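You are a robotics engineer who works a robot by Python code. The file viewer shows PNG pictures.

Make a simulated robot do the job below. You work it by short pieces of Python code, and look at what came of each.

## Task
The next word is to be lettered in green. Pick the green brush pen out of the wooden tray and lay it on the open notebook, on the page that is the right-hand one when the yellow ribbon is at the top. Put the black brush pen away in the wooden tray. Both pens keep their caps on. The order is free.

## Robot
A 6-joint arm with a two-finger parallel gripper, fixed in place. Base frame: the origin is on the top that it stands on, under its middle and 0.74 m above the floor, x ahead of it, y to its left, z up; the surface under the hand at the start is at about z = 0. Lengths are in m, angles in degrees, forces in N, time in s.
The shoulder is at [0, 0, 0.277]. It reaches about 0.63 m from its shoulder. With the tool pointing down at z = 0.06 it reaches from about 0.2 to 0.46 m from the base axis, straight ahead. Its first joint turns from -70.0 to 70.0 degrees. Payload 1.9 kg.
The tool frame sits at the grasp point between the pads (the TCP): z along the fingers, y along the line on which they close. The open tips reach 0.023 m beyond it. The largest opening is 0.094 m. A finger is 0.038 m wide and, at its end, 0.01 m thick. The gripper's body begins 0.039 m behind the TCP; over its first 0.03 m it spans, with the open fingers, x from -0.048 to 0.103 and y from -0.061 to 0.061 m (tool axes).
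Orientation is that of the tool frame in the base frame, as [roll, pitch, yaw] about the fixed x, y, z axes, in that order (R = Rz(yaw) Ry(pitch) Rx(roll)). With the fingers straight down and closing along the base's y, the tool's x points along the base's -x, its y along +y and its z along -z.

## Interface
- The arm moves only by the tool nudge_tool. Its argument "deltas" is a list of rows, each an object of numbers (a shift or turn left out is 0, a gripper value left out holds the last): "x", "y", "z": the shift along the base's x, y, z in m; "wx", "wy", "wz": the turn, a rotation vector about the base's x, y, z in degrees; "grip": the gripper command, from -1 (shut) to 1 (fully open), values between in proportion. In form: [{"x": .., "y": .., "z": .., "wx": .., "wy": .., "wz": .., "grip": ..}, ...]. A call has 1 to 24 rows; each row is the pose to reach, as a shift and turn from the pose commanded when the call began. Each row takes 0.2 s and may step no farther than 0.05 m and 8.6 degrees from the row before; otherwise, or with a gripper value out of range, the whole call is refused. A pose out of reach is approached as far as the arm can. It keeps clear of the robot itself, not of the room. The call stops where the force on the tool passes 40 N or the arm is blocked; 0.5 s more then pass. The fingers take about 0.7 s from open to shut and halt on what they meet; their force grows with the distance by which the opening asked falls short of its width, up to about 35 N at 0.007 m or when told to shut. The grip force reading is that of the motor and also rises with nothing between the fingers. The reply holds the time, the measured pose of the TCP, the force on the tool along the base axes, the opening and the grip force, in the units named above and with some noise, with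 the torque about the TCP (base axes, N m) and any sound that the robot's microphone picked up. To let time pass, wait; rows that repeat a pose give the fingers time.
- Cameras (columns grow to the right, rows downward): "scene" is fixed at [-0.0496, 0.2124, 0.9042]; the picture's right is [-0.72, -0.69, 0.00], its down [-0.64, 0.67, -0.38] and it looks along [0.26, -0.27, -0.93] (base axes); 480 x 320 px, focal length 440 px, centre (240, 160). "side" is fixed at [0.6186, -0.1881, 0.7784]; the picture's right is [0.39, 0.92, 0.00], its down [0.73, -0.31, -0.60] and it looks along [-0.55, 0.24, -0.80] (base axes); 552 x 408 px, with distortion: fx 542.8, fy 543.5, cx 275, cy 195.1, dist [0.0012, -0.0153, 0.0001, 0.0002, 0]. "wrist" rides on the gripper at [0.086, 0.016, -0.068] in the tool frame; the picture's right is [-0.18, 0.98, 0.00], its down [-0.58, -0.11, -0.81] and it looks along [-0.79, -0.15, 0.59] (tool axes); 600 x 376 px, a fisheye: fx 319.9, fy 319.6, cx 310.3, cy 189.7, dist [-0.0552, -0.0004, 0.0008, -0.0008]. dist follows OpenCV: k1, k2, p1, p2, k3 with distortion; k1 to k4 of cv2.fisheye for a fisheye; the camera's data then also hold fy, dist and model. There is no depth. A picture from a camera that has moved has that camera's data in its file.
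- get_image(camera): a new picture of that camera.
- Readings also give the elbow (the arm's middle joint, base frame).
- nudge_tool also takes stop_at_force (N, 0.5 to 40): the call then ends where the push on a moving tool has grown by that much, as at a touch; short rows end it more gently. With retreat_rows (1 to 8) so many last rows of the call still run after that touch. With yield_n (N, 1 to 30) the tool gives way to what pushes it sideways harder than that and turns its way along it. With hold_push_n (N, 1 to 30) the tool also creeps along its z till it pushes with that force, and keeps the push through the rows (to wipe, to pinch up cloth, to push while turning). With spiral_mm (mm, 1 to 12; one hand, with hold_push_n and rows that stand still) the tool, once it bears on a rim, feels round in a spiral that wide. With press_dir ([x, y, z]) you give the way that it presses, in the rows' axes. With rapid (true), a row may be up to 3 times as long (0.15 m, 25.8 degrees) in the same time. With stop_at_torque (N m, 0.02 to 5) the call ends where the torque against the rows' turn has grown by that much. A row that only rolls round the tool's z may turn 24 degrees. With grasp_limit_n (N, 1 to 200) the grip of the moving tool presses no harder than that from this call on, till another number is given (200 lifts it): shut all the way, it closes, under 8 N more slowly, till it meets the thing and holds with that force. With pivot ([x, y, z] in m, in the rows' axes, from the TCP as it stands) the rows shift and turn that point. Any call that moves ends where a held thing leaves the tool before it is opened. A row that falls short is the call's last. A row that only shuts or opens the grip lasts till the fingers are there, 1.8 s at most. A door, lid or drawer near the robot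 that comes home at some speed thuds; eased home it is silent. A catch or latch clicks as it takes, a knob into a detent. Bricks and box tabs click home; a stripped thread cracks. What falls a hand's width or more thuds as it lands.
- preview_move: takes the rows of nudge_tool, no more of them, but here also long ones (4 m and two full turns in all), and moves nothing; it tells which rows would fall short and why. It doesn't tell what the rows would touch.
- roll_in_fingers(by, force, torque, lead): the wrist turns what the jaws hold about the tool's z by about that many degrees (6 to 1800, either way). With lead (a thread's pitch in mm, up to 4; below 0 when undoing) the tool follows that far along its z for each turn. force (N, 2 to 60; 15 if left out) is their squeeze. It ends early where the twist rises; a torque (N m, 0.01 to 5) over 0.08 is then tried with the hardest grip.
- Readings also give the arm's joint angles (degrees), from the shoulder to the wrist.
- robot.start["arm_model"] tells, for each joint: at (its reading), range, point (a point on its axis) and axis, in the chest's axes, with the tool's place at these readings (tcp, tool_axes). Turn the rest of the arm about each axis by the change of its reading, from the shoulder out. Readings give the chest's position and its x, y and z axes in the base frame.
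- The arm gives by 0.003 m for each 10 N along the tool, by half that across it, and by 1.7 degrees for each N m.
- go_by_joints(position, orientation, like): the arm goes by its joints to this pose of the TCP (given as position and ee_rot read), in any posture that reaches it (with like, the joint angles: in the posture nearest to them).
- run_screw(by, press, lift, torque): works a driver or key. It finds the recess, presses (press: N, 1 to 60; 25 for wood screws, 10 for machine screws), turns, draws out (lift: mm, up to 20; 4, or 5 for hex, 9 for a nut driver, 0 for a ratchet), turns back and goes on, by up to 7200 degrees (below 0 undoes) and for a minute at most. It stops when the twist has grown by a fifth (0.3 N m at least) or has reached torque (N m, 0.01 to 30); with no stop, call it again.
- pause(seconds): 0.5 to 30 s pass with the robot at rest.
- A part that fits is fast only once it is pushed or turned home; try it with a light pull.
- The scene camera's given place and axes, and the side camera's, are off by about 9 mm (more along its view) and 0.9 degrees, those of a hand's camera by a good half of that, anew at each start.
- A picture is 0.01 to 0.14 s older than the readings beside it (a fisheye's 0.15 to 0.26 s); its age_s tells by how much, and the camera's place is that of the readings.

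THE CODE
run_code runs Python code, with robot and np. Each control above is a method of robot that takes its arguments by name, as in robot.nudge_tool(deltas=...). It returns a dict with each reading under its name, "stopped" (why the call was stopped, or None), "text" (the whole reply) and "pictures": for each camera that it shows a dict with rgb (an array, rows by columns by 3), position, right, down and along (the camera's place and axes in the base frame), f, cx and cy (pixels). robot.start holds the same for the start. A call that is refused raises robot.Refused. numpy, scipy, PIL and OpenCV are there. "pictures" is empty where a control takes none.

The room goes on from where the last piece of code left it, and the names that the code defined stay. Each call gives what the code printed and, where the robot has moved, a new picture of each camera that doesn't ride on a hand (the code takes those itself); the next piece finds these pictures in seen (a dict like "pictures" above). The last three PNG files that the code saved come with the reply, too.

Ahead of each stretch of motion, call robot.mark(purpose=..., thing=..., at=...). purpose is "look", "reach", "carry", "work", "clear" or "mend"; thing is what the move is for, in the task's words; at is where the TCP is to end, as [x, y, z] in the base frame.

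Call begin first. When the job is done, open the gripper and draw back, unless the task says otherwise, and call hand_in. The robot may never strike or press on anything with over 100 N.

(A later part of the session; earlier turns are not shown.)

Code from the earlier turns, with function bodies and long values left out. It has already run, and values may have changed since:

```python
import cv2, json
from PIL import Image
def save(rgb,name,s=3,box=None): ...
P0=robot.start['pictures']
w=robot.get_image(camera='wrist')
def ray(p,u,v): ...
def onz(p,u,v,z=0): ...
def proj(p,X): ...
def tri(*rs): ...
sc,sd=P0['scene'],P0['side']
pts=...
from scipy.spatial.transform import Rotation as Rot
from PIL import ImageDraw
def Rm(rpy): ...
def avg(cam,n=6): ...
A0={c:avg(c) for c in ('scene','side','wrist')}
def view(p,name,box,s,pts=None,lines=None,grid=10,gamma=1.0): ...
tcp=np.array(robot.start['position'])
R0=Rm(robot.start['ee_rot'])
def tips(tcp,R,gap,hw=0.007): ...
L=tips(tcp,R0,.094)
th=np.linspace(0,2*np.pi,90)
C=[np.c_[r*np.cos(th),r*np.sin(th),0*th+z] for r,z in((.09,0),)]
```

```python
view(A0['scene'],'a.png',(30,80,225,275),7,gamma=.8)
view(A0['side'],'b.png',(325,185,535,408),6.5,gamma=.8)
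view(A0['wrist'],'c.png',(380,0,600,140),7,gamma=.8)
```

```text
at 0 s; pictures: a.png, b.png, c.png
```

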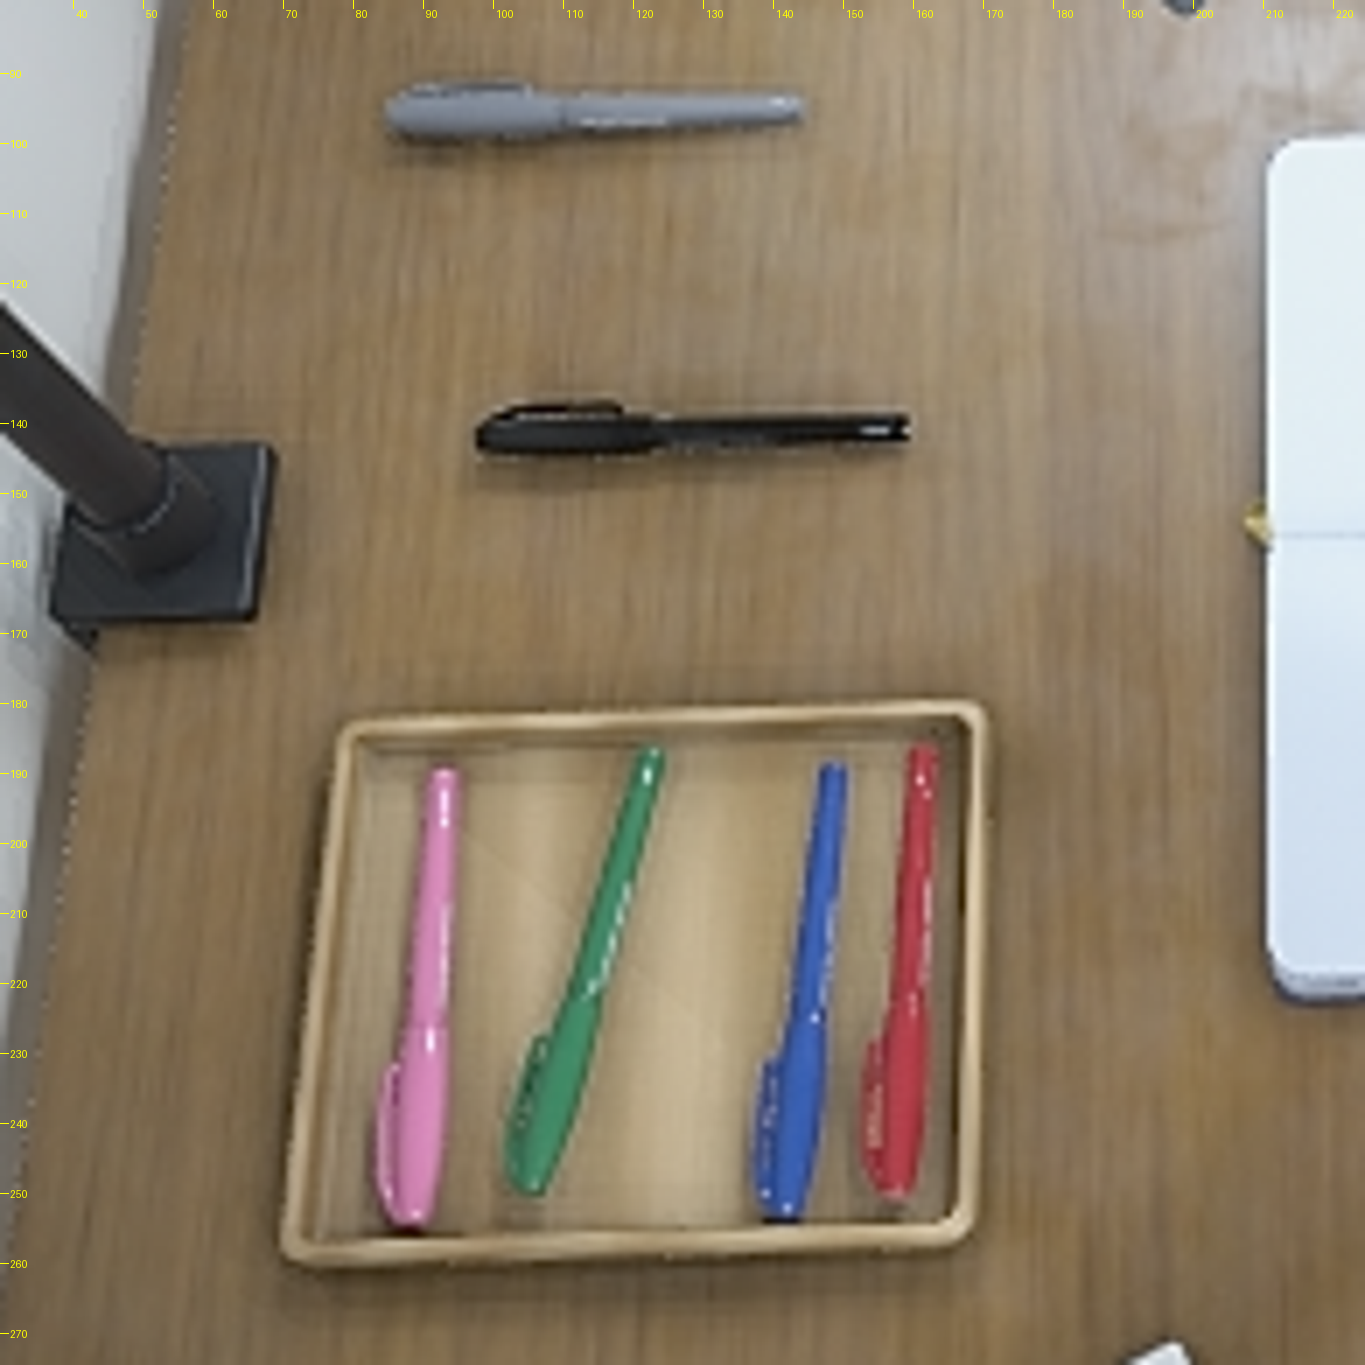

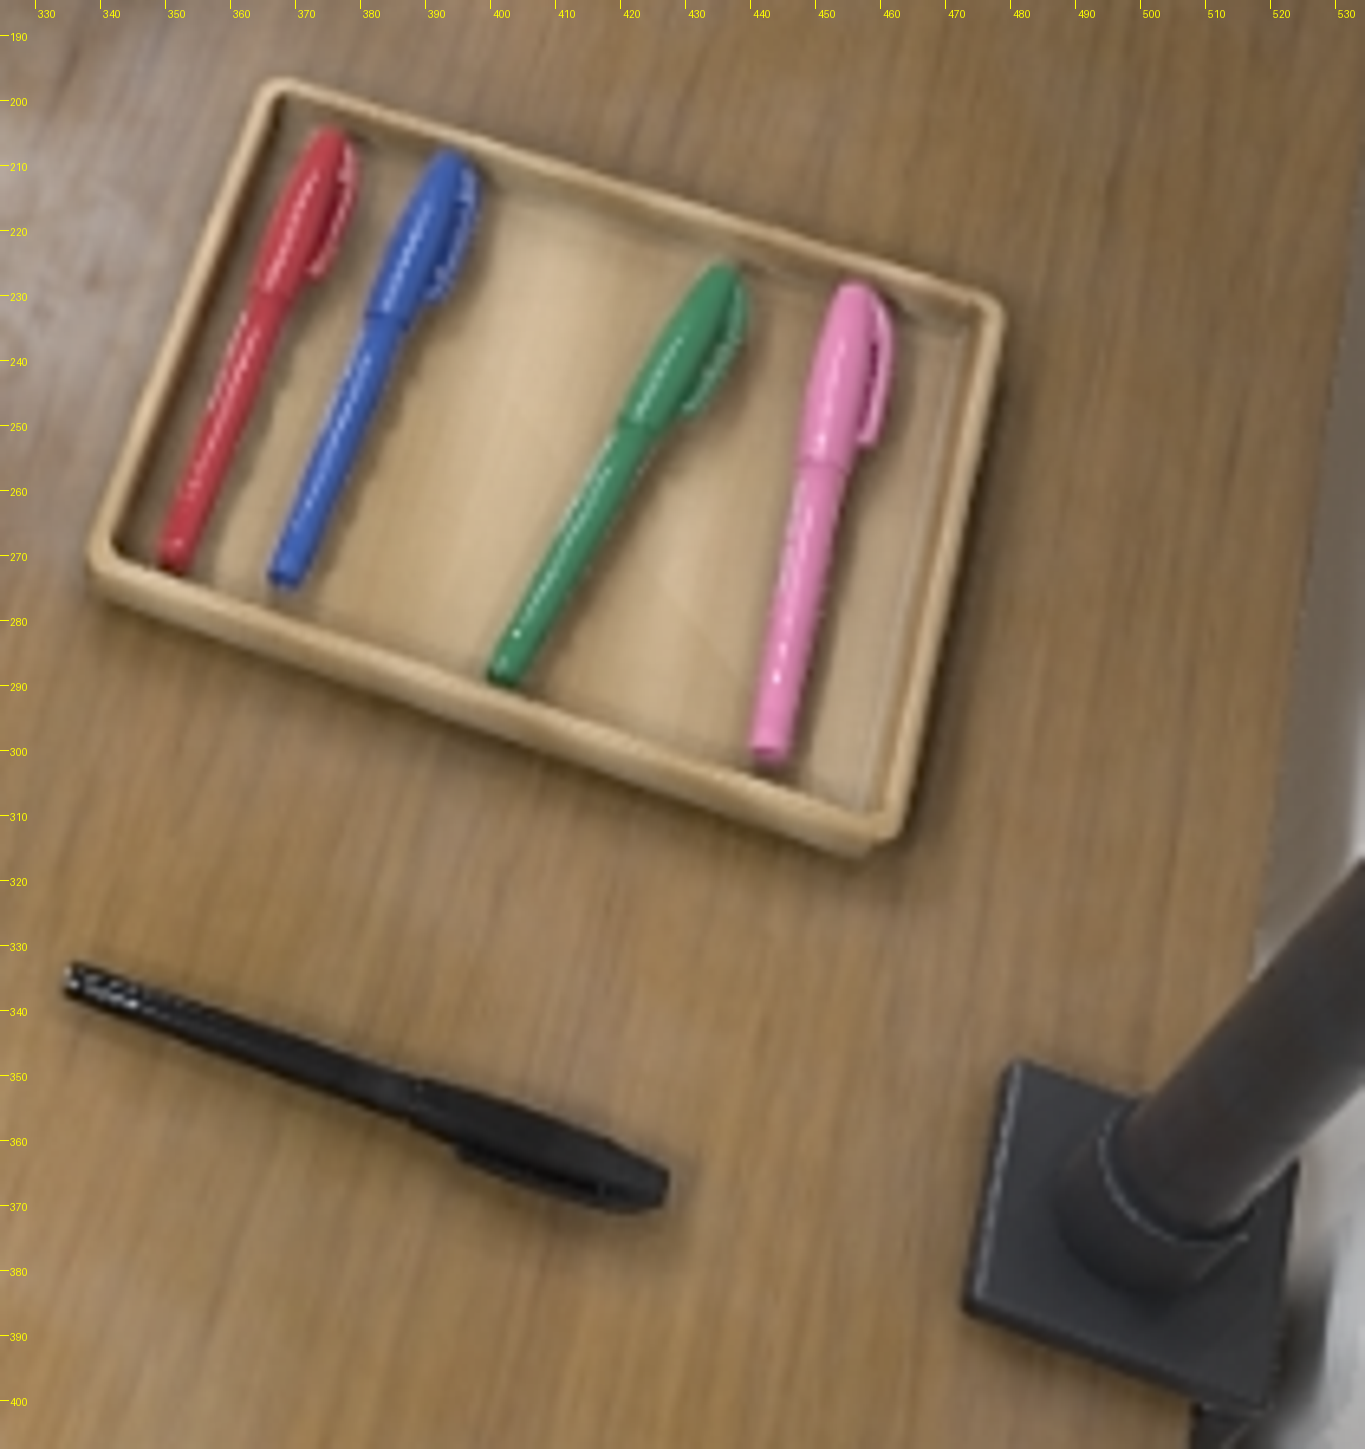

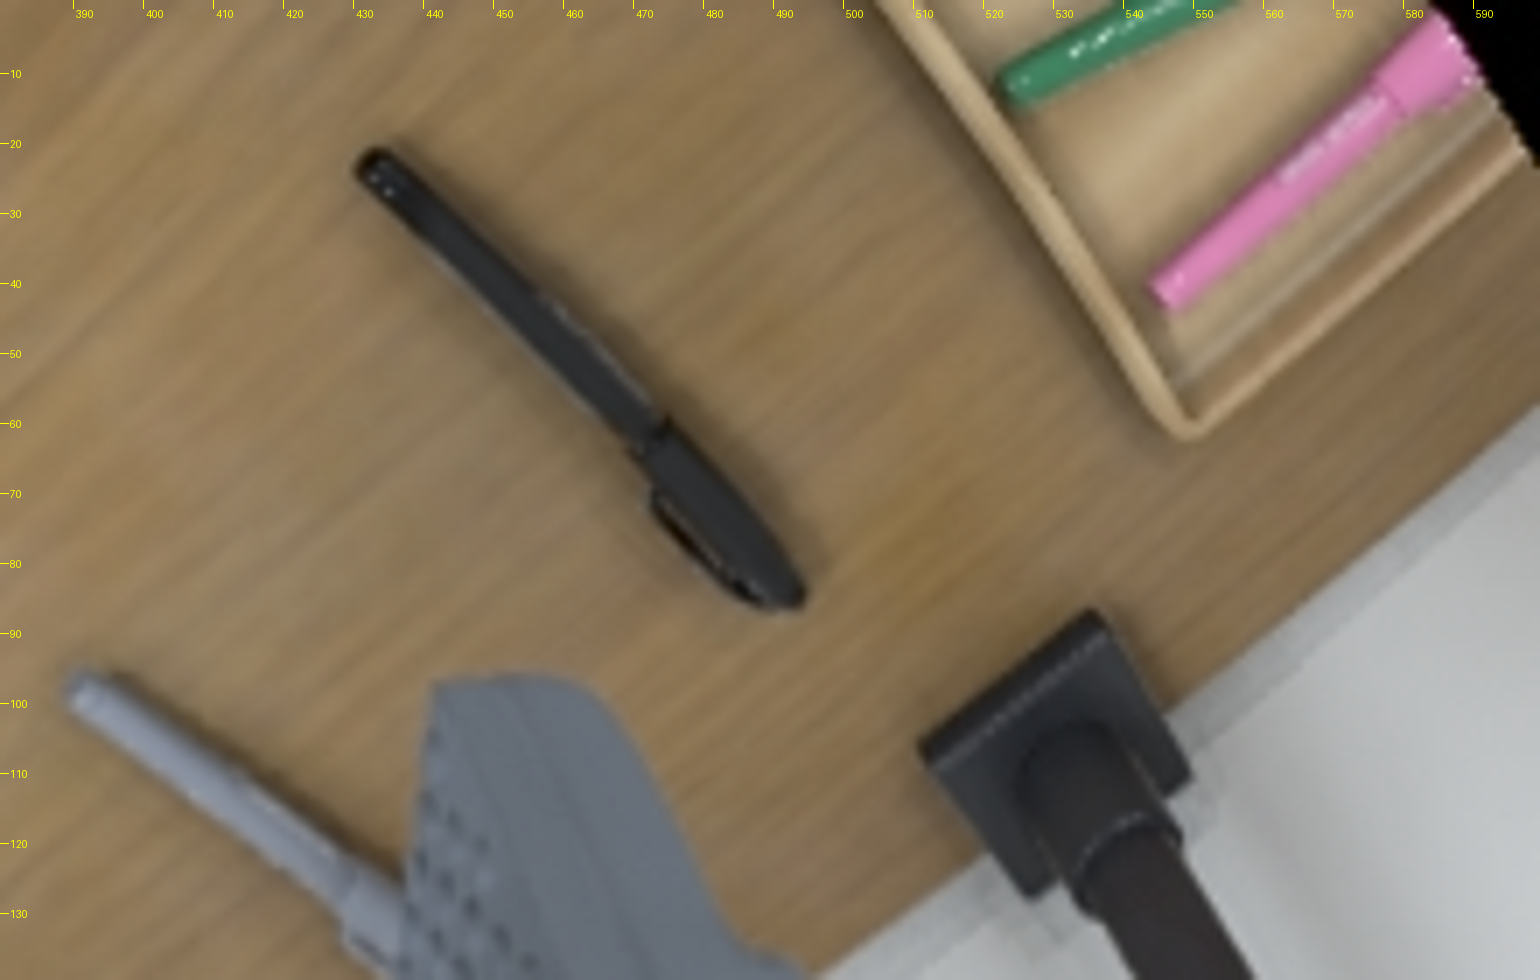

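```python
from scipy.optimize import least_squares
def Z(box,s): return lambda x,y:(box[0]+x/s-.5,box[1]+y/s-.5)
a=Z((30,80),7); b=Z((325,185),6.5); c=Z((380,0),7); t3=Z((0,0),3); w25=Z((0,0),2.5)
views={'scene':('scene',A0['scene'],None),'side':('side',A0['side'],None),'w0':('wrist',A0['wrist'],None)}
obs=[] # name, view, uv, sigma
def add(n,sig=.6,**kw):
    for v,uv in kw.items(): obs.append((n,v,np.array(uv,float),sig))
add('g_tail',scene=a(653,748),side=b(502,680),w0=c(1008,94))
add('g_cap',scene=a(529,1191),side=b(726,265))
add('g_ring',1.0,scene=a(584,1004),side=b(640,420))
add('k_tail',scene=a(909,427),side=b(68,978),w0=c(368,159))
add('k_cap',scene=a(477,437),side=b(668,1187),w0=c(797,601))
add('k_ring',1.0,scene=a(655,433),side=b(417,1100),w0=c(652,440))
add('p_tail',scene=a(444,769),side=b(768,752),w0=c(1161,299))
add('p_cap',scene=a(410,1223),side=b(856,285))
add('p_ring',1.0,scene=a(425,1028),side=b(825,463),w0=c(1392,97))
add('b_tail',scene=a(834,764),side=b(284,580))
add('b_cap',scene=a(784,1218),side=b(452,153))
add('r_tail',scene=a(923,746),side=b(172,566))
add('r_cap',scene=a(893,1195),side=b(334,130))
add('tA',scene=a(975,712),side=b(101,558))
add('tB',scene=a(349,732),side=b(886,827),w0=c(1188,428))
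add('tC',scene=a(294,1248),side=b(991,307))
add('tD',scene=a(958,1231),side=b(275,90))
add('grey_tail',scene=a(804,107),w0=c(75,685))
add('pl1',1.0,scene=a(250,613),side=b(1014,1064),w0=c(1101,625))
add('pl2',1.0,scene=a(266,448),side=b(972,1298),w0=c(936,764))
add('spine',scene=a(1267,536),side=t3(818,853))
add('nb_far',1.2,scene=a(1277,148),side=t3(712,1092),w0=w25(752,57))
zprior={'k_tail':(.0045,.001),'k_cap':(.007,.0015),'grey_tail':(.0045,.001)}
# finger features: (view, tcp, R, gap, sx, sy, outer, uv)
fing=[('w0',tcp,R0,.094,1,-1,0,(193,131)),('w0',tcp,R0,.094,-1,-1,0,(226,186)),('w0',tcp,R0,.094,1,1,0,(442,97)),('w0',tcp,R0,.094,-1,1,0,(432,161)),
      ('side',tcp,R0,.094,-1,-1,0,(191.3,259.7)),('side',tcp,R0,.094,-1,1,0,(272.3,231.2)),('scene',tcp,R0,.094,1,1,0,(202.5,78.5))]
b5=Z((160,20),5)
basepts=[b5(418,1080),b5(430,1160),b5(470,1235),b5(610,1301),b5(680,1302),b5(760,1270),b5(830,1200),b5(864,1100),b5(430,1000),b5(480,920),b5(540,872)]
def corr(p,d):
    q=dict(p); R=np.array([p['right'],p['down'],p['along']]).T
    U,_,Vt=np.linalg.svd(R); R=U@Vt
    R2=R@Rot.from_rotvec(d[3:]).as_matrix()
    q['position']=np.array(p['position'])+R@d[:3]; q['right'],q['down'],q['along']=R2.T; return q
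camidx={'scene':0,'side':1,'wrist':2}
def BA(verbose=True):
    global CAL,PT
    names=sorted({o[0] for o in obs})
    X0=[]
    for n in names:
        rs=[ray(views[v][1],*uv) for m,v,uv,s in obs if m==n]
        X0.append(tri(*rs)[0] if len(rs)>1 else rs[0][0]+rs[0][1]*(0.008-rs[0][0][2])/rs[0][1][2])
    x0=np.r_[np.zeros(18),.016,0,.09,np.ravel(X0)]
    def res(x,det=False):
        V={k:corr(p,x[6*camidx[cn]:6*camidx[cn]+6]) for k,(cn,p,_) in views.items()}
        P=dict(zip(names,x[21:].reshape(-1,3))); r=[];lab=[]
        for n,v,uv,s in obs: r+=list((proj(V[v],P[n])[0]-uv)/s); lab+=[(n,v)]*2
        for v,t,R,g,sx,sy,o,uv in fing:
            X=t+R@np.array([sx*x[18],sy*(g/2+x[19]+o*.01),.023]); r+=list((proj(V[v],X)[0]-uv)/(1.5 if v[0]=='w' else 1.0)); lab+=[('fing',v)]*2
        for uv in basepts:
            X=onz(V['scene'],*uv,0.005); r.append((np.hypot(*X[:2])-x[20])/.003); lab.append('base')
        for n,(z,s) in zprior.items(): r.append((P[n][2]-z)/s); lab.append('z'+n)
        for i,k in enumerate((1,1,.55)):
            r+=list(x[6*i:6*i+3]/(k*np.array([.006,.006,.009])))+list(x[6*i+3:6*i+6]/(k*np.radians(.6))); lab+=['prior']*6
        r+=[(x[18]-.016)/.003,x[19]/.001]; lab+=['hw','gap']
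        return (np.array(r),lab) if det else np.array(r)
    s=least_squares(res,x0,loss='soft_l1',f_scale=2,x_scale=1e-3)
    CAL=s.x[:18].reshape(3,6); PT=dict(zip(names,s.x[21:].reshape(-1,3)))
    cov=np.linalg.inv(s.jac.T@s.jac); sd_=np.sqrt(np.diag(cov))
    if verbose:
        print('cal',np.c_[CAL[:,:3]*1000,np.degrees(CAL[:,3:])],s.x[18:21])
        for i,n in enumerate(names): print(n,PT[n],sd_[21+3*i:24+3*i])
        r,lab=res(s.x,True); print('rms',np.sqrt(np.mean(r**2)),[(l,round(v,1)) for l,v in zip(lab,r) if abs(v)>1.8])
BA()
def C(p,cam): return corr(p,CAL[camidx[cam]])
```

```text
cal [[ 10.8082   3.3223 -13.0223  -0.2391   0.42     0.9904]
 [ -3.5272   1.0442   1.9098   0.4439   0.6586   0.0665]
 [ -3.3935  -3.9816   0.9431   0.2021  -0.1542   0.0261]] [0.0179 0.0006 0.0926]
b_cap [0.1919 0.2294 0.0124] [0.0017 0.0019 0.0027]
b_tail [0.2854 0.1248 0.008 ] [0.0016 0.0016 0.0023]
g_cap [0.2523 0.2751 0.0141] [0.0019 0.0021 0.0026]
g_ring [0.2833 0.228  0.0135] [0.0021 0.0023 0.0034]
g_tail [0.3307 0.1594 0.0084] [0.0016 0.0017 0.0018]
grey_tail [ 0.4662 -0.0286  0.0045] [0.002  0.0015 0.001 ]
k_cap [0.4522 0.1275 0.0077] [0.0018 0.0018 0.0012]
k_ring [0.4125 0.0872 0.0073] [0.0019 0.0019 0.0024]
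k_tail [0.3542 0.0288 0.0039] [0.0014 0.0014 0.0009]
nb_far [ 0.3368 -0.1245  0.0069] [0.0017 0.0016 0.0031]
p_cap [0.2707 0.3042 0.0127] [0.002  0.0022 0.0027]
p_ring [0.3124 0.2645 0.0119] [0.002  0.0024 0.0027]
p_tail [0.3725 0.2078 0.0087] [0.0018 0.0019 0.0018]
pl1 [0.4594 0.2157 0.0064] [0.0022 0.0024 0.0025]
pl2 [0.4992 0.1755 0.0074] [0.0023 0.0023 0.0024]
r_cap [0.1732 0.2035 0.0135] [0.0017 0.0018 0.0027]
r_tail [0.2701 0.1019 0.0062] [0.0015 0.0016 0.0023]
spine [ 0.24   -0.0229  0.0057] [0.0015 0.0014 0.0024]
tA [0.264  0.0843 0.0128] [0.0015 0.0015 0.0023]
tB [0.4011 0.22   0.0131] [0.0019 0.002  0.0018]
tC [0.2903 0.3321 0.0127] [0.0021 0.0023 0.0027]
tD [0.1527 0.1977 0.0094] [0.0017 0.0018 0.0028]
rms 0.47925839323812586 [('prior', np.float64(1.8))]
at 0 s; pictures: none, as the robot has not moved
```

```python
cmd={'p':np.array([0.2848,-0.1005,0.2832]),'yaw':180.0,'g':1.0}
def gcmd(gap): return gap/0.094*2-1
def row(p,yaw,g=None):
    d=np.array(p)-cmd['p']; r={'x':float(d[0]),'y':float(d[1]),'z':float(d[2]),'wz':float(yaw-cmd['yaw'])}
    if g is not None: r['grip']=float(np.clip(g,-1,1))
    return r
S=C(A0['side'],'side')
nb=[onz(S,*t3(*q),0.009) for q in((714,1098),(348,950),(487,731),(818,853))]
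print(np.array(nb),np.mean(nb,0))
keys=[((.296,.2107,.085),124.1),((.296,.2107,.028),124.1),((.296,.2107,.10),124.1),((.22,-.15,.10),45),((.22,-.15,.033),45),((.22,-.15,.10),45),((.398,.073,.085),45.2),((.398,.073,.024),45.2),((.398,.073,.085),45.2),((.28,.2,.085),134),((.28,.2,.028),134),((.28,.2,.16),134)]
print(robot.preview_move(deltas=[row(p,y) for p,y in keys])['text'])
```

```text
[[ 0.3416 -0.1222  0.009 ]
 [ 0.197  -0.2643  0.009 ]
 [ 0.0988 -0.1626  0.009 ]
 [ 0.2412 -0.0243  0.009 ]] [ 0.2196 -0.1433  0.009 ]
every row is in reach
at 0 s; pictures: scene, side
```

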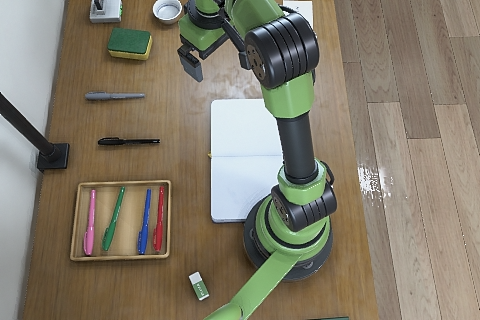

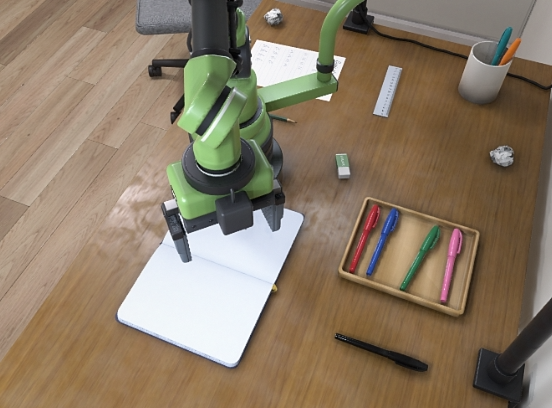

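```python
from scipy.special import comb
def bez(P,t):
    P=np.array(P,float);n=len(P)-1
    return sum(comb(n,i)*((1-t)**(n-i)*t**i)[:,None]*P[i] for i in range(n+1))
def path(ctrl,yaw=None,g=None,vmax=.042,wmax=7.5,nmin=2,yr=(0,1),gr=(0,1)):
    # rows along a Bezier curve from the commanded pose, eased at both ends
    yaw=cmd['yaw'] if yaw is None else yaw
    tt=np.linspace(0,1,400); B=bez([cmd['p']]+list(ctrl),tt)
    s=np.r_[0,np.cumsum(np.linalg.norm(np.diff(B,axis=0),axis=1))]; s/=s[-1]
    def ease(u,a=.25):
        u=np.clip(u,0,1); v=1/(1-a)
        return np.where(u<a,v*u*u/(2*a),np.where(u>1-a,1-v*(1-u)**2/(2*a),v*(u-a/2)))
    for n in range(nmin,25):
        u=np.arange(n+1)/n; e=ease(u)
        P=np.c_[[np.interp(e,s,B[:,i]) for i in range(3)]].T
        Y=cmd['yaw']+(yaw-cmd['yaw'])*ease((u-yr[0])/(yr[1]-yr[0]))
        if np.linalg.norm(np.diff(P,axis=0),axis=1).max()<=vmax and np.abs(np.diff(Y)).max()<=wmax: break
    else: raise ValueError('too long')
    G=[None]*(n+1) if g is None else cmd['g']+(g-cmd['g'])*np.clip((u-gr[0])/(gr[1]-gr[0]),0,1)
    return [row(P[i],Y[i],G[i]) for i in range(1,n+1)],P[-1],yaw,g
def go(pl,**kw):
    rows,p,yaw,g=pl
    r=robot.nudge_tool(deltas=rows,**kw)
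    if r['stopped']:
        cmd['p']=np.array(r['position']); print('STOPPED',r['stopped'])
    else: cmd['p']=np.array(p); cmd['yaw']=yaw
    if g is not None: cmd['g']=g
    print(len(rows),'rows');print(r['text']); return r
robot.mark(purpose='reach',thing='green brush pen',at=[.296,.2107,.028])
r=go(path([(.31,.08,.26),(.296,.2107,.17),(.296,.2107,.08)],124.1,gcmd(.036),yr=(0,.9),gr=(.2,.8)))
A1={c:avg(c) for c in ('scene','side','wrist')}; r1=r
W=C(A1['wrist'],'wrist')
t1=np.array(r['position']);R1=Rm(r['ee_rot'])
view(A1['wrist'],'a.png',(0,0,600,376),2.6,pts=proj(W,list(PT.values())),lines=[proj(W,l) for l in tips(t1,R1,r['finger_gap'],.018)],grid=20,gamma=.8)
```

```text
13 rows
time_s: 3.1
position: [0.297, 0.2117, 0.0797]
ee_rot: [-180.0, 0.3, 124.1]
force: [-0.5, -0.5, -1.1]
moment: [0.0, -0.01, 0.01]
finger_gap: 0.0359
grip_force: 0.0
joint angles: [-35.5, 56.4, 0.0, 88.6, -10.9, 40.6, 81.3]
elbow: [0.1874, 0.1337, 0.3989]
joints allow a turn about the tool's z of: [90.0, -250.0]
chest position: [0.0001, -0.0005, 0.2771]
chest axes: [[1.0, 0.0, 0.0], [0.0, 1.0, 0.0], [0.0, 0.0, 1.0]]
at 3 s; pictures: scene, side, a.png
```

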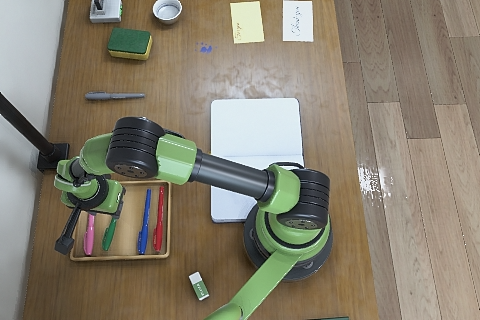

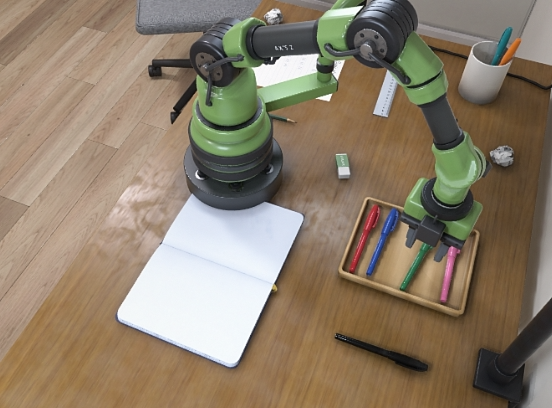

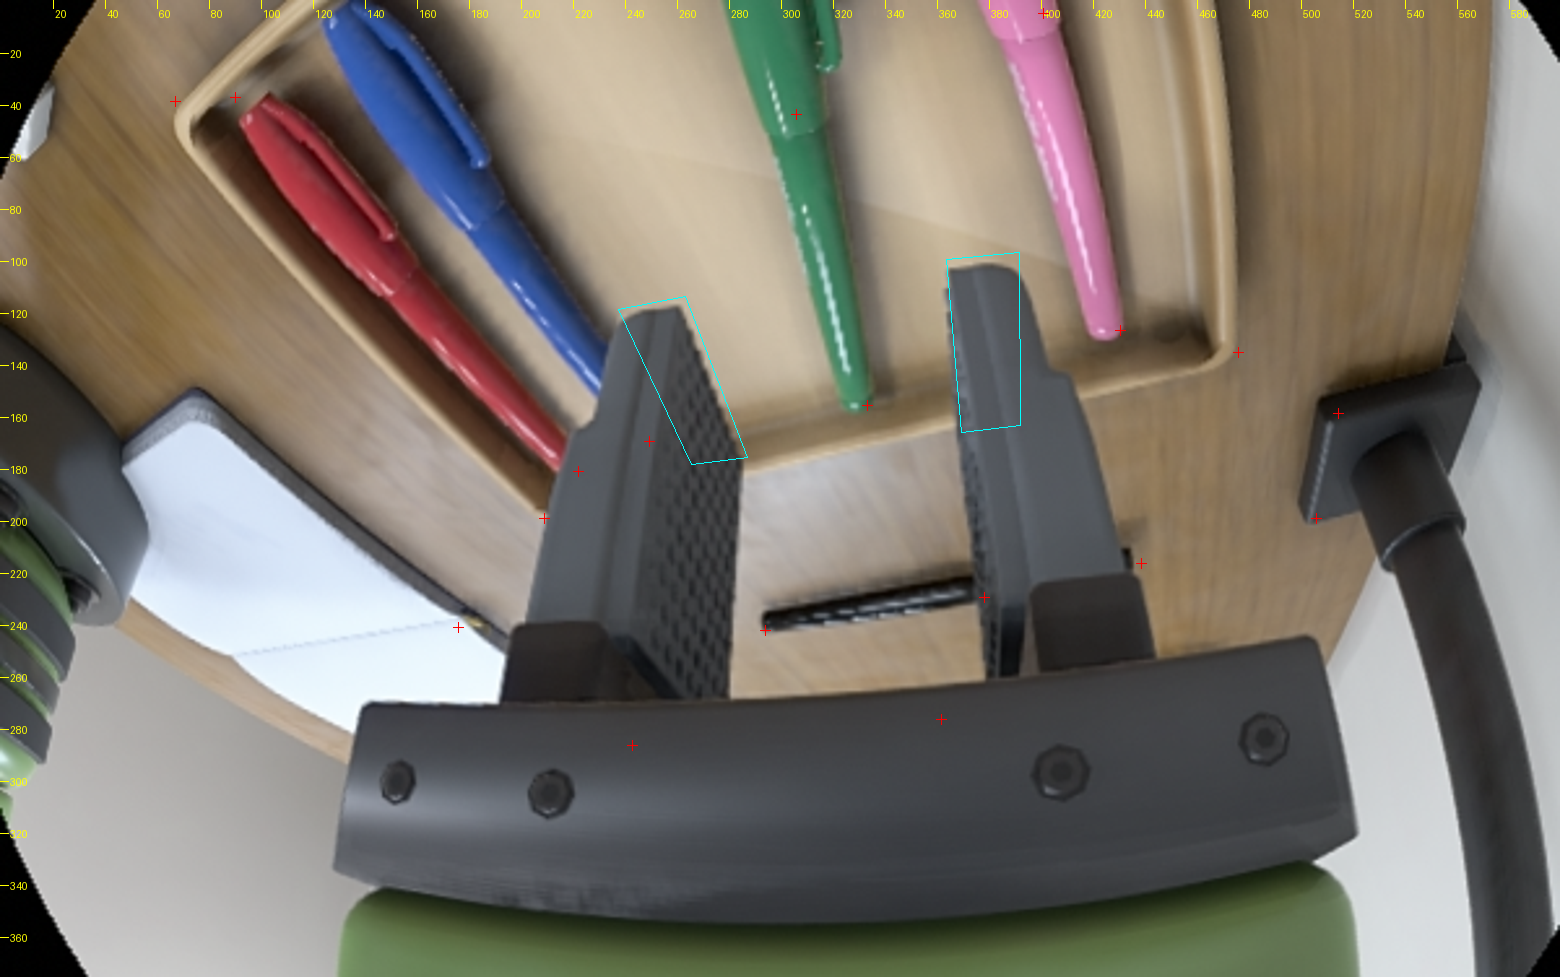

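```python
views['w1']=('wrist',A1['wrist'],None); e=Z((0,0),2.6)
add('g_tail',1.0,w1=e(857,404)); add('g_ring',2.0,w1=e(796,120)); add('p_tail',1.0,w1=e(1104,331)); add('p_ring',2.0,w1=e(1027,25))
add('r_cap',1.2,w1=e(254,106)); add('tD',1.2,w1=e(184,120)); add('tB',1.2,w1=e(1222,355)); add('k_tail',1.0,w1=e(765,621)); add('k_cap',1.5,w1=e(1131,560))
add('pl1',1.5,w1=e(1334,411)); add('pl2',1.5,w1=e(1312,520)); add('spine',1.0,w1=e(461,617))
fing+=[('w1',t1,R1,.0359,1,-1,0,e(681,307)),('w1',t1,R1,.0359,-1,-1,0,e(743,462)),('w1',t1,R1,.0359,1,1,0,e(948,269))]
BA()
view(A1['side'],'b.png',(325,165,505,325),8,gamma=.8,lines=[proj(C(A1['side'],'side'),l) for l in tips(t1,R1,.0359,.017)])
view(A1['scene'],'c.png',(195,85,325,235),8,gamma=1.5)
W=C(A1['wrist'],'wrist')
view(A1['wrist'],'a.png',(220,0,490,200),5.5,pts=proj(W,list(PT.values())),lines=[proj(W,l) for l in tips(t1,R1,r['finger_gap'],.017)],grid=20,gamma=.8)
```

```text
cal [[10.0905  3.6961 -8.8075 -0.2097  0.5021  0.8522]
 [-1.9837  0.6429  4.9686  0.3734  0.4729 -0.0296]
 [-2.4997 -4.264  -2.7665  0.0345 -0.4503 -0.2991]] [0.0182 0.0013 0.0918]
b_cap [0.191  0.2276 0.0117] [0.0012 0.0013 0.0023]
b_tail [0.2843 0.1236 0.0073] [0.001  0.0012 0.0021]
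g_cap [0.2511 0.2732 0.0133] [0.0011 0.0013 0.0022]
g_ring [0.2828 0.2271 0.0118] [0.0009 0.0012 0.0021]
g_tail [0.3288 0.1583 0.0076] [0.0007 0.0009 0.001 ]
grey_tail [ 0.4652 -0.0295  0.0044] [0.0015 0.0011 0.001 ]
k_cap [0.4505 0.1267 0.0071] [0.0009 0.0011 0.001 ]
k_ring [0.4111 0.0865 0.0066] [0.0012 0.0015 0.0023]
k_tail [0.3531 0.0284 0.0026] [0.0007 0.001  0.001 ]
nb_far [ 0.3359 -0.1256  0.006 ] [0.0015 0.0016 0.003 ]
p_cap [0.2693 0.3022 0.012 ] [0.0012 0.0013 0.0023]
p_ring [0.3107 0.263  0.0112] [0.001  0.0011 0.0019]
p_tail [0.3705 0.2066 0.0077] [0.0008 0.0009 0.0012]
pl1 [0.4579 0.2156 0.005 ] [0.0013 0.0012 0.0016]
pl2 [0.4976 0.1749 0.0072] [0.0013 0.0013 0.0016]
r_cap [0.1732 0.2015 0.0118] [0.001  0.0011 0.0014]
r_tail [0.2691 0.1007 0.0055] [0.001  0.0012 0.0021]
spine [ 0.2389 -0.0236  0.0037] [0.001  0.0013 0.0014]
tA [0.2631 0.0831 0.0121] [0.001  0.0012 0.0021]
tB [0.3992 0.2186 0.0125] [0.0009 0.0009 0.0013]
tC [0.2887 0.33   0.012 ] [0.0012 0.0014 0.0023]
tD [0.1526 0.1949 0.0108] [0.0011 0.0011 0.0013]
rms 0.6175414921557635 [(('nb_far', 'side'), np.float64(-2.2)), ('base', np.float64(2.2)), ('zk_tail', np.float64(-1.9))]
at 3 s; pictures: b.png, c.png, a.png
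```

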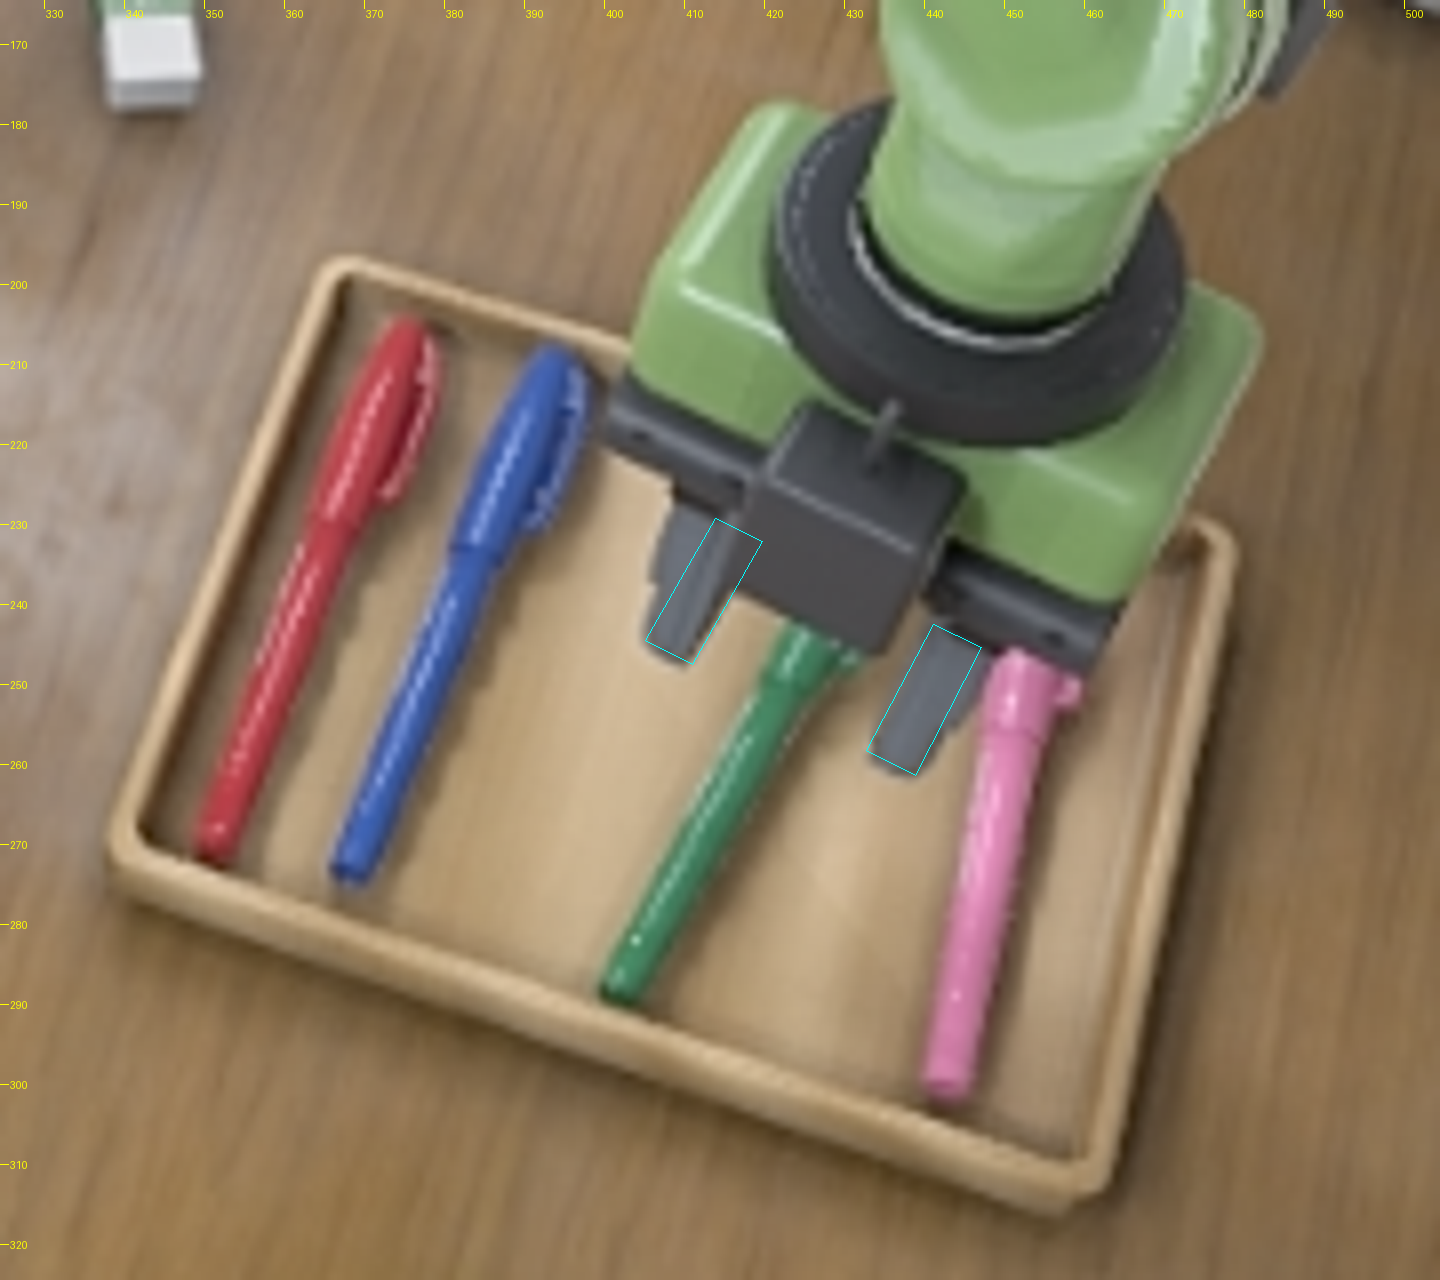

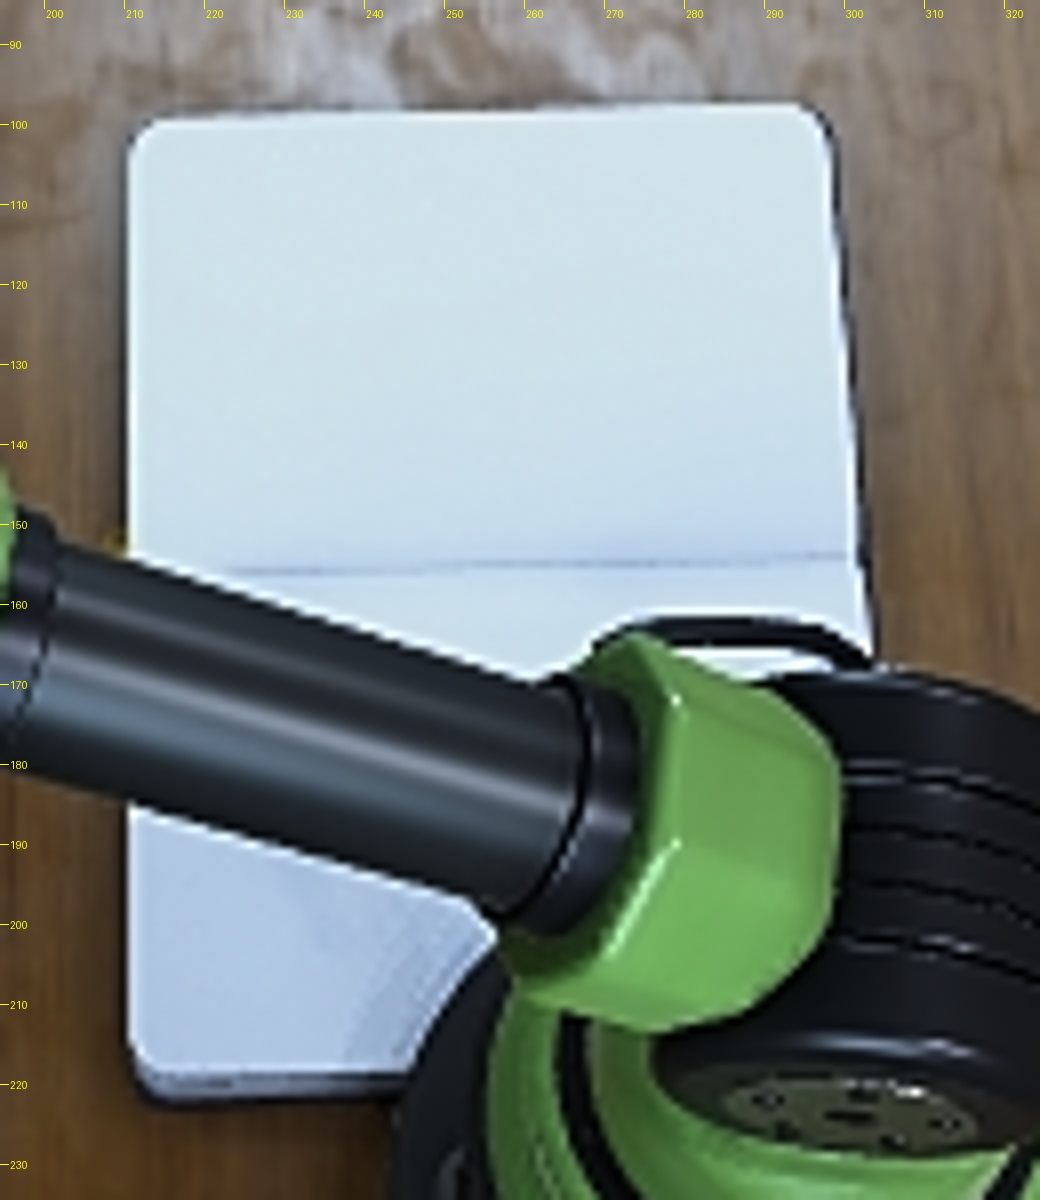

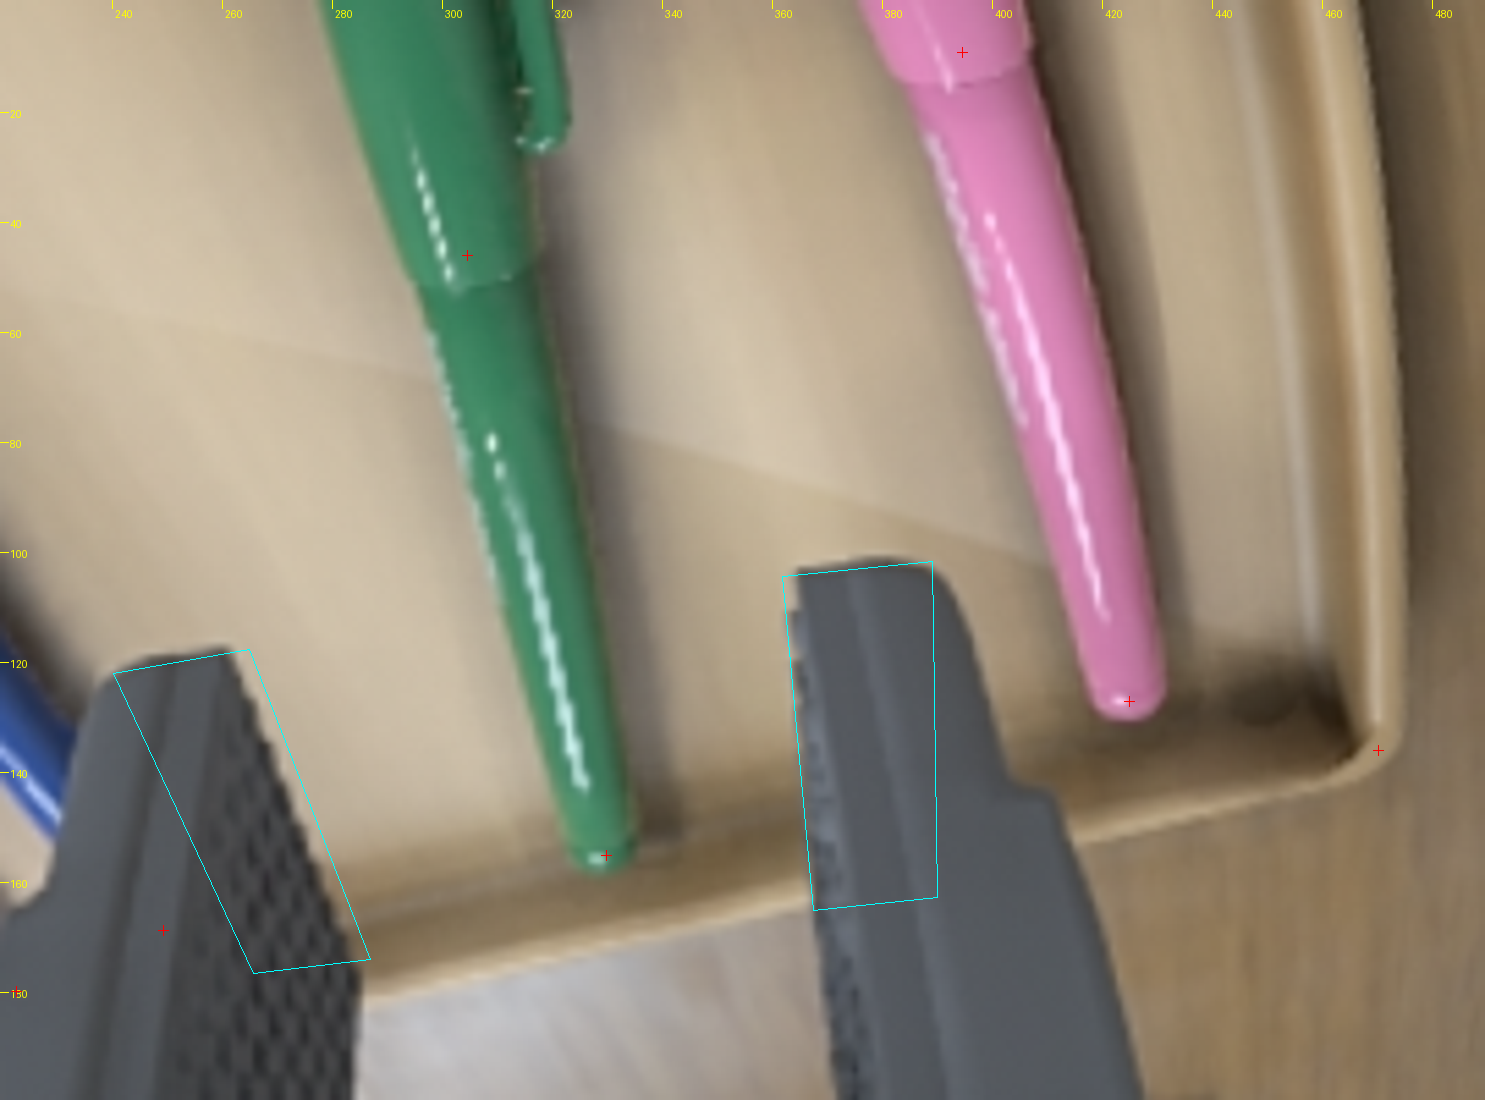

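```python
r=go(path([(.2942,.2092,.055),(.2942,.2092,.0287)],123.9,vmax=.018))
A2={c:avg(c,3) for c in ('wrist',)}; r2=r
view(A2['wrist'],'a.png',(0,0,600,376),2.4,grid=20,gamma=.8)
```

```text
4 rows
time_s: 4.4
position: [0.2933, 0.2086, 0.03]
ee_rot: [179.9, 0.2, 124.3]
force: [0.2, -0.1, 0.7]
moment: [0.01, 0.0, -0.05]
finger_gap: 0.0359
grip_force: 0.1
joint angles: [-35.6, 65.0, 0.0, 86.8, -8.9, 32.7, 83.6]
elbow: [0.1973, 0.1422, 0.364]
joints allow a turn about the tool's z of: [90.0, -250.0]
chest position: [0.0001, -0.0005, 0.2771]
chest axes: [[1.0, 0.0, 0.0], [0.0, 1.0, 0.0], [0.0, 0.0, 1.0]]
at 4 s; pictures: scene, side, a.png
```

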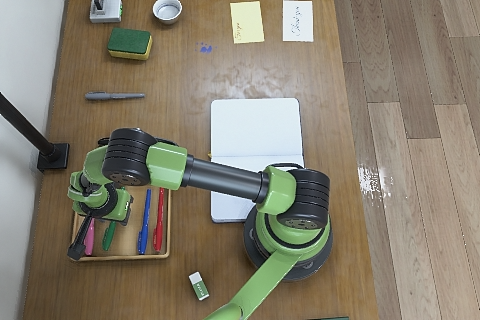

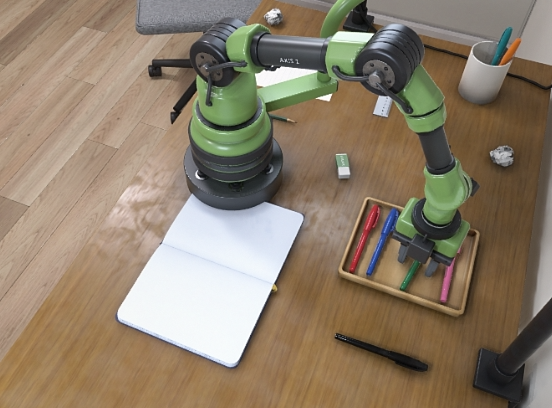

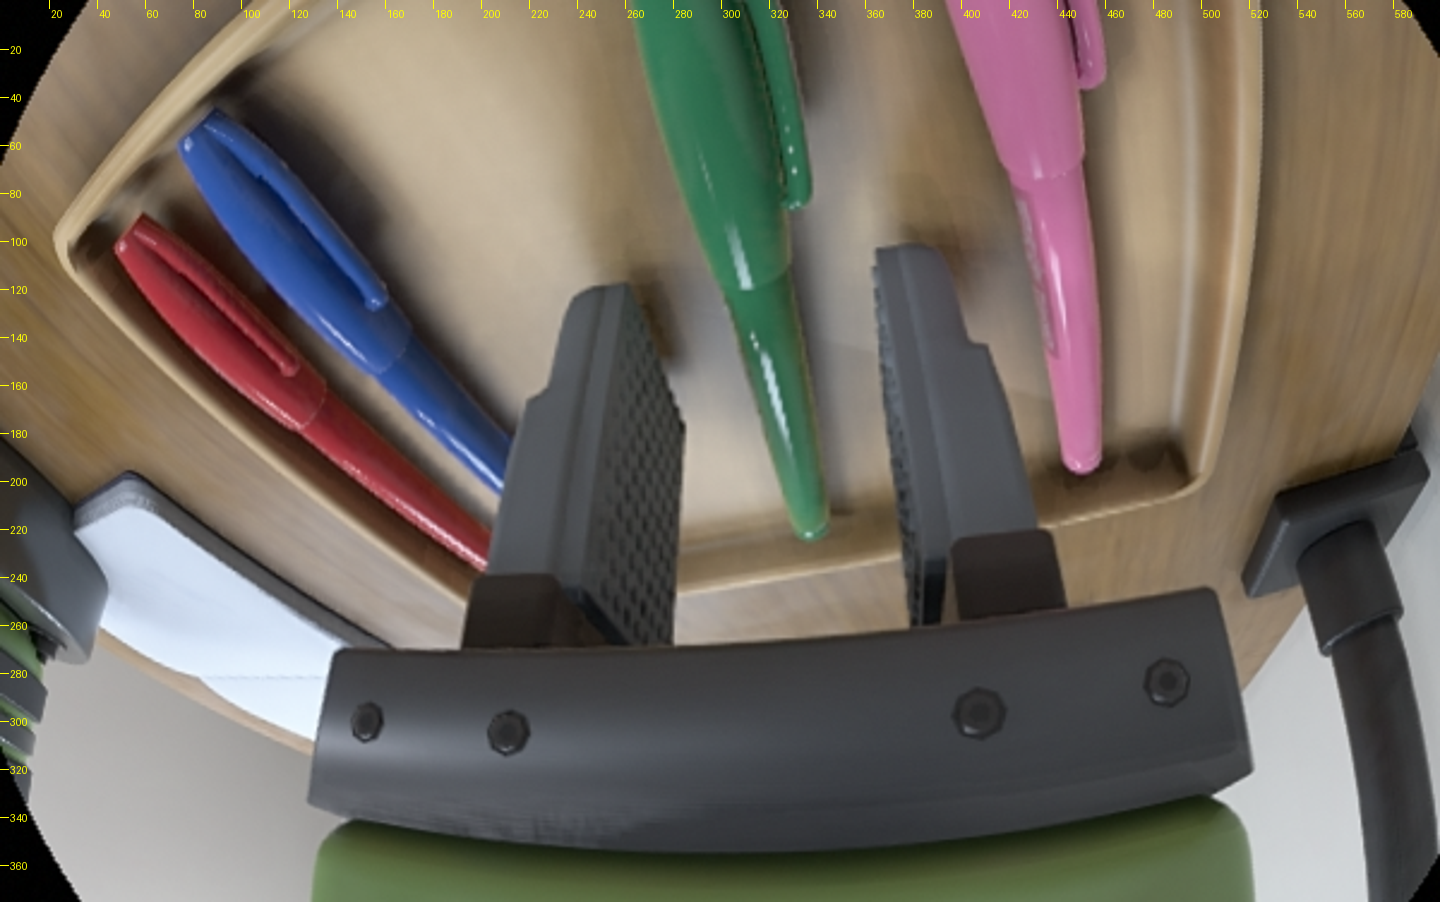

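```python
views['w2']=('wrist',A2['wrist'],None); e=Z((0,0),2.4)
t2=np.array(r2['position']);R2=Rm(r2['ee_rot'])
add('g_tail',1.2,w2=e(811,528)); add('g_ring',2.5,w2=e(756,280)); add('p_tail',1.2,w2=e(1081,461)); add('p_ring',2.5,w2=e(1047,166))
add('r_cap',1.5,w2=e(130,232)); add('b_cap',1.5,w2=e(198,128)); add('tD',1.5,w2=e(63,243)); add('tB',1.5,w2=e(1200,482))
add('r_ring',1.5,w2=e(311,409),w1=Z((0,0),2.6)(399,281)); add('b_ring',1.5,w2=e(394,358),w1=Z((0,0),2.6)(482,214))
add('g_clip',1.0,w2=e(797,200),w1=Z((220,0),5.5)(543,138))
BA()
print((PT['g_ring']-t2)@R2,(PT['g_tail']-t2)@R2)
```

```text
cal [[ 9.0843  4.4658 -9.3207 -0.1648  0.5944  0.8688]
 [-0.7535  0.9544  3.9533  0.4043  0.3761  0.1511]
 [-2.0705 -4.1286 -3.4396  0.0429 -0.6237 -0.4044]] [0.0182 0.0015 0.0918]
b_cap [0.1916 0.2273 0.0101] [0.0009 0.001  0.0012]
b_ring [0.2301 0.182  0.007 ] [0.0011 0.0038 0.0036]
b_tail [0.2843 0.1232 0.0066] [0.001  0.0011 0.0021]
g_cap [0.2512 0.273  0.0123] [0.0011 0.0013 0.0022]
g_clip [0.2854 0.2368 0.003 ] [0.0009 0.0017 0.003 ]
g_ring [0.283  0.2268 0.0114] [0.0008 0.0012 0.0017]
g_tail [0.3286 0.1579 0.0062] [0.0006 0.0009 0.001 ]
grey_tail [ 0.4648 -0.0304  0.0043] [0.0015 0.0011 0.001 ]
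k_cap [0.4506 0.126  0.0065] [0.0008 0.0011 0.001 ]
k_ring [0.4112 0.0859 0.0058] [0.0012 0.0014 0.0023]
k_tail [0.3529 0.0277 0.0024] [0.0007 0.0009 0.001 ]
nb_far [ 0.3355 -0.1264  0.0058] [0.0014 0.0016 0.003 ]
p_cap [0.2694 0.302  0.0108] [0.0012 0.0013 0.0022]
p_ring [0.3109 0.2627 0.01  ] [0.0009 0.0009 0.0016]
p_tail [0.3707 0.2063 0.006 ] [0.0007 0.0009 0.0011]
pl1 [0.4583 0.2151 0.0041] [0.0013 0.0012 0.0016]
pl2 [0.4979 0.1742 0.0063] [0.0013 0.0013 0.0016]
r_cap [0.1727 0.2014 0.0108] [0.0009 0.001  0.0011]
r_ring [0.2101 0.1529 0.0035] [0.0017 0.0048 0.0038]
r_tail [0.269  0.1003 0.0049] [0.001  0.0011 0.0021]
spine [ 0.2384 -0.0242  0.0039] [0.001  0.0012 0.0013]
tA [0.263  0.0827 0.0115] [0.001  0.0011 0.002 ]
tB [0.3996 0.2183 0.0111] [0.0008 0.0009 0.0011]
tC [0.2889 0.3299 0.0107] [0.0012 0.0013 0.0023]
tD [0.1518 0.1949 0.0107] [0.001  0.0011 0.0011]
rms 0.6592134116066544 [(('nb_far', 'side'), np.float64(-2.1)), (('g_tail', 'w2'), np.float64(1.8)), ('base', np.float64(2.1)), ('zk_tail', np.float64(-2.1)), ('prior', np.float64(-1.9))]
[0.0209 0.0017 0.0185] [-0.0617  0.0005  0.024 ]
at 4 s; pictures: none, as the robot has not moved
```

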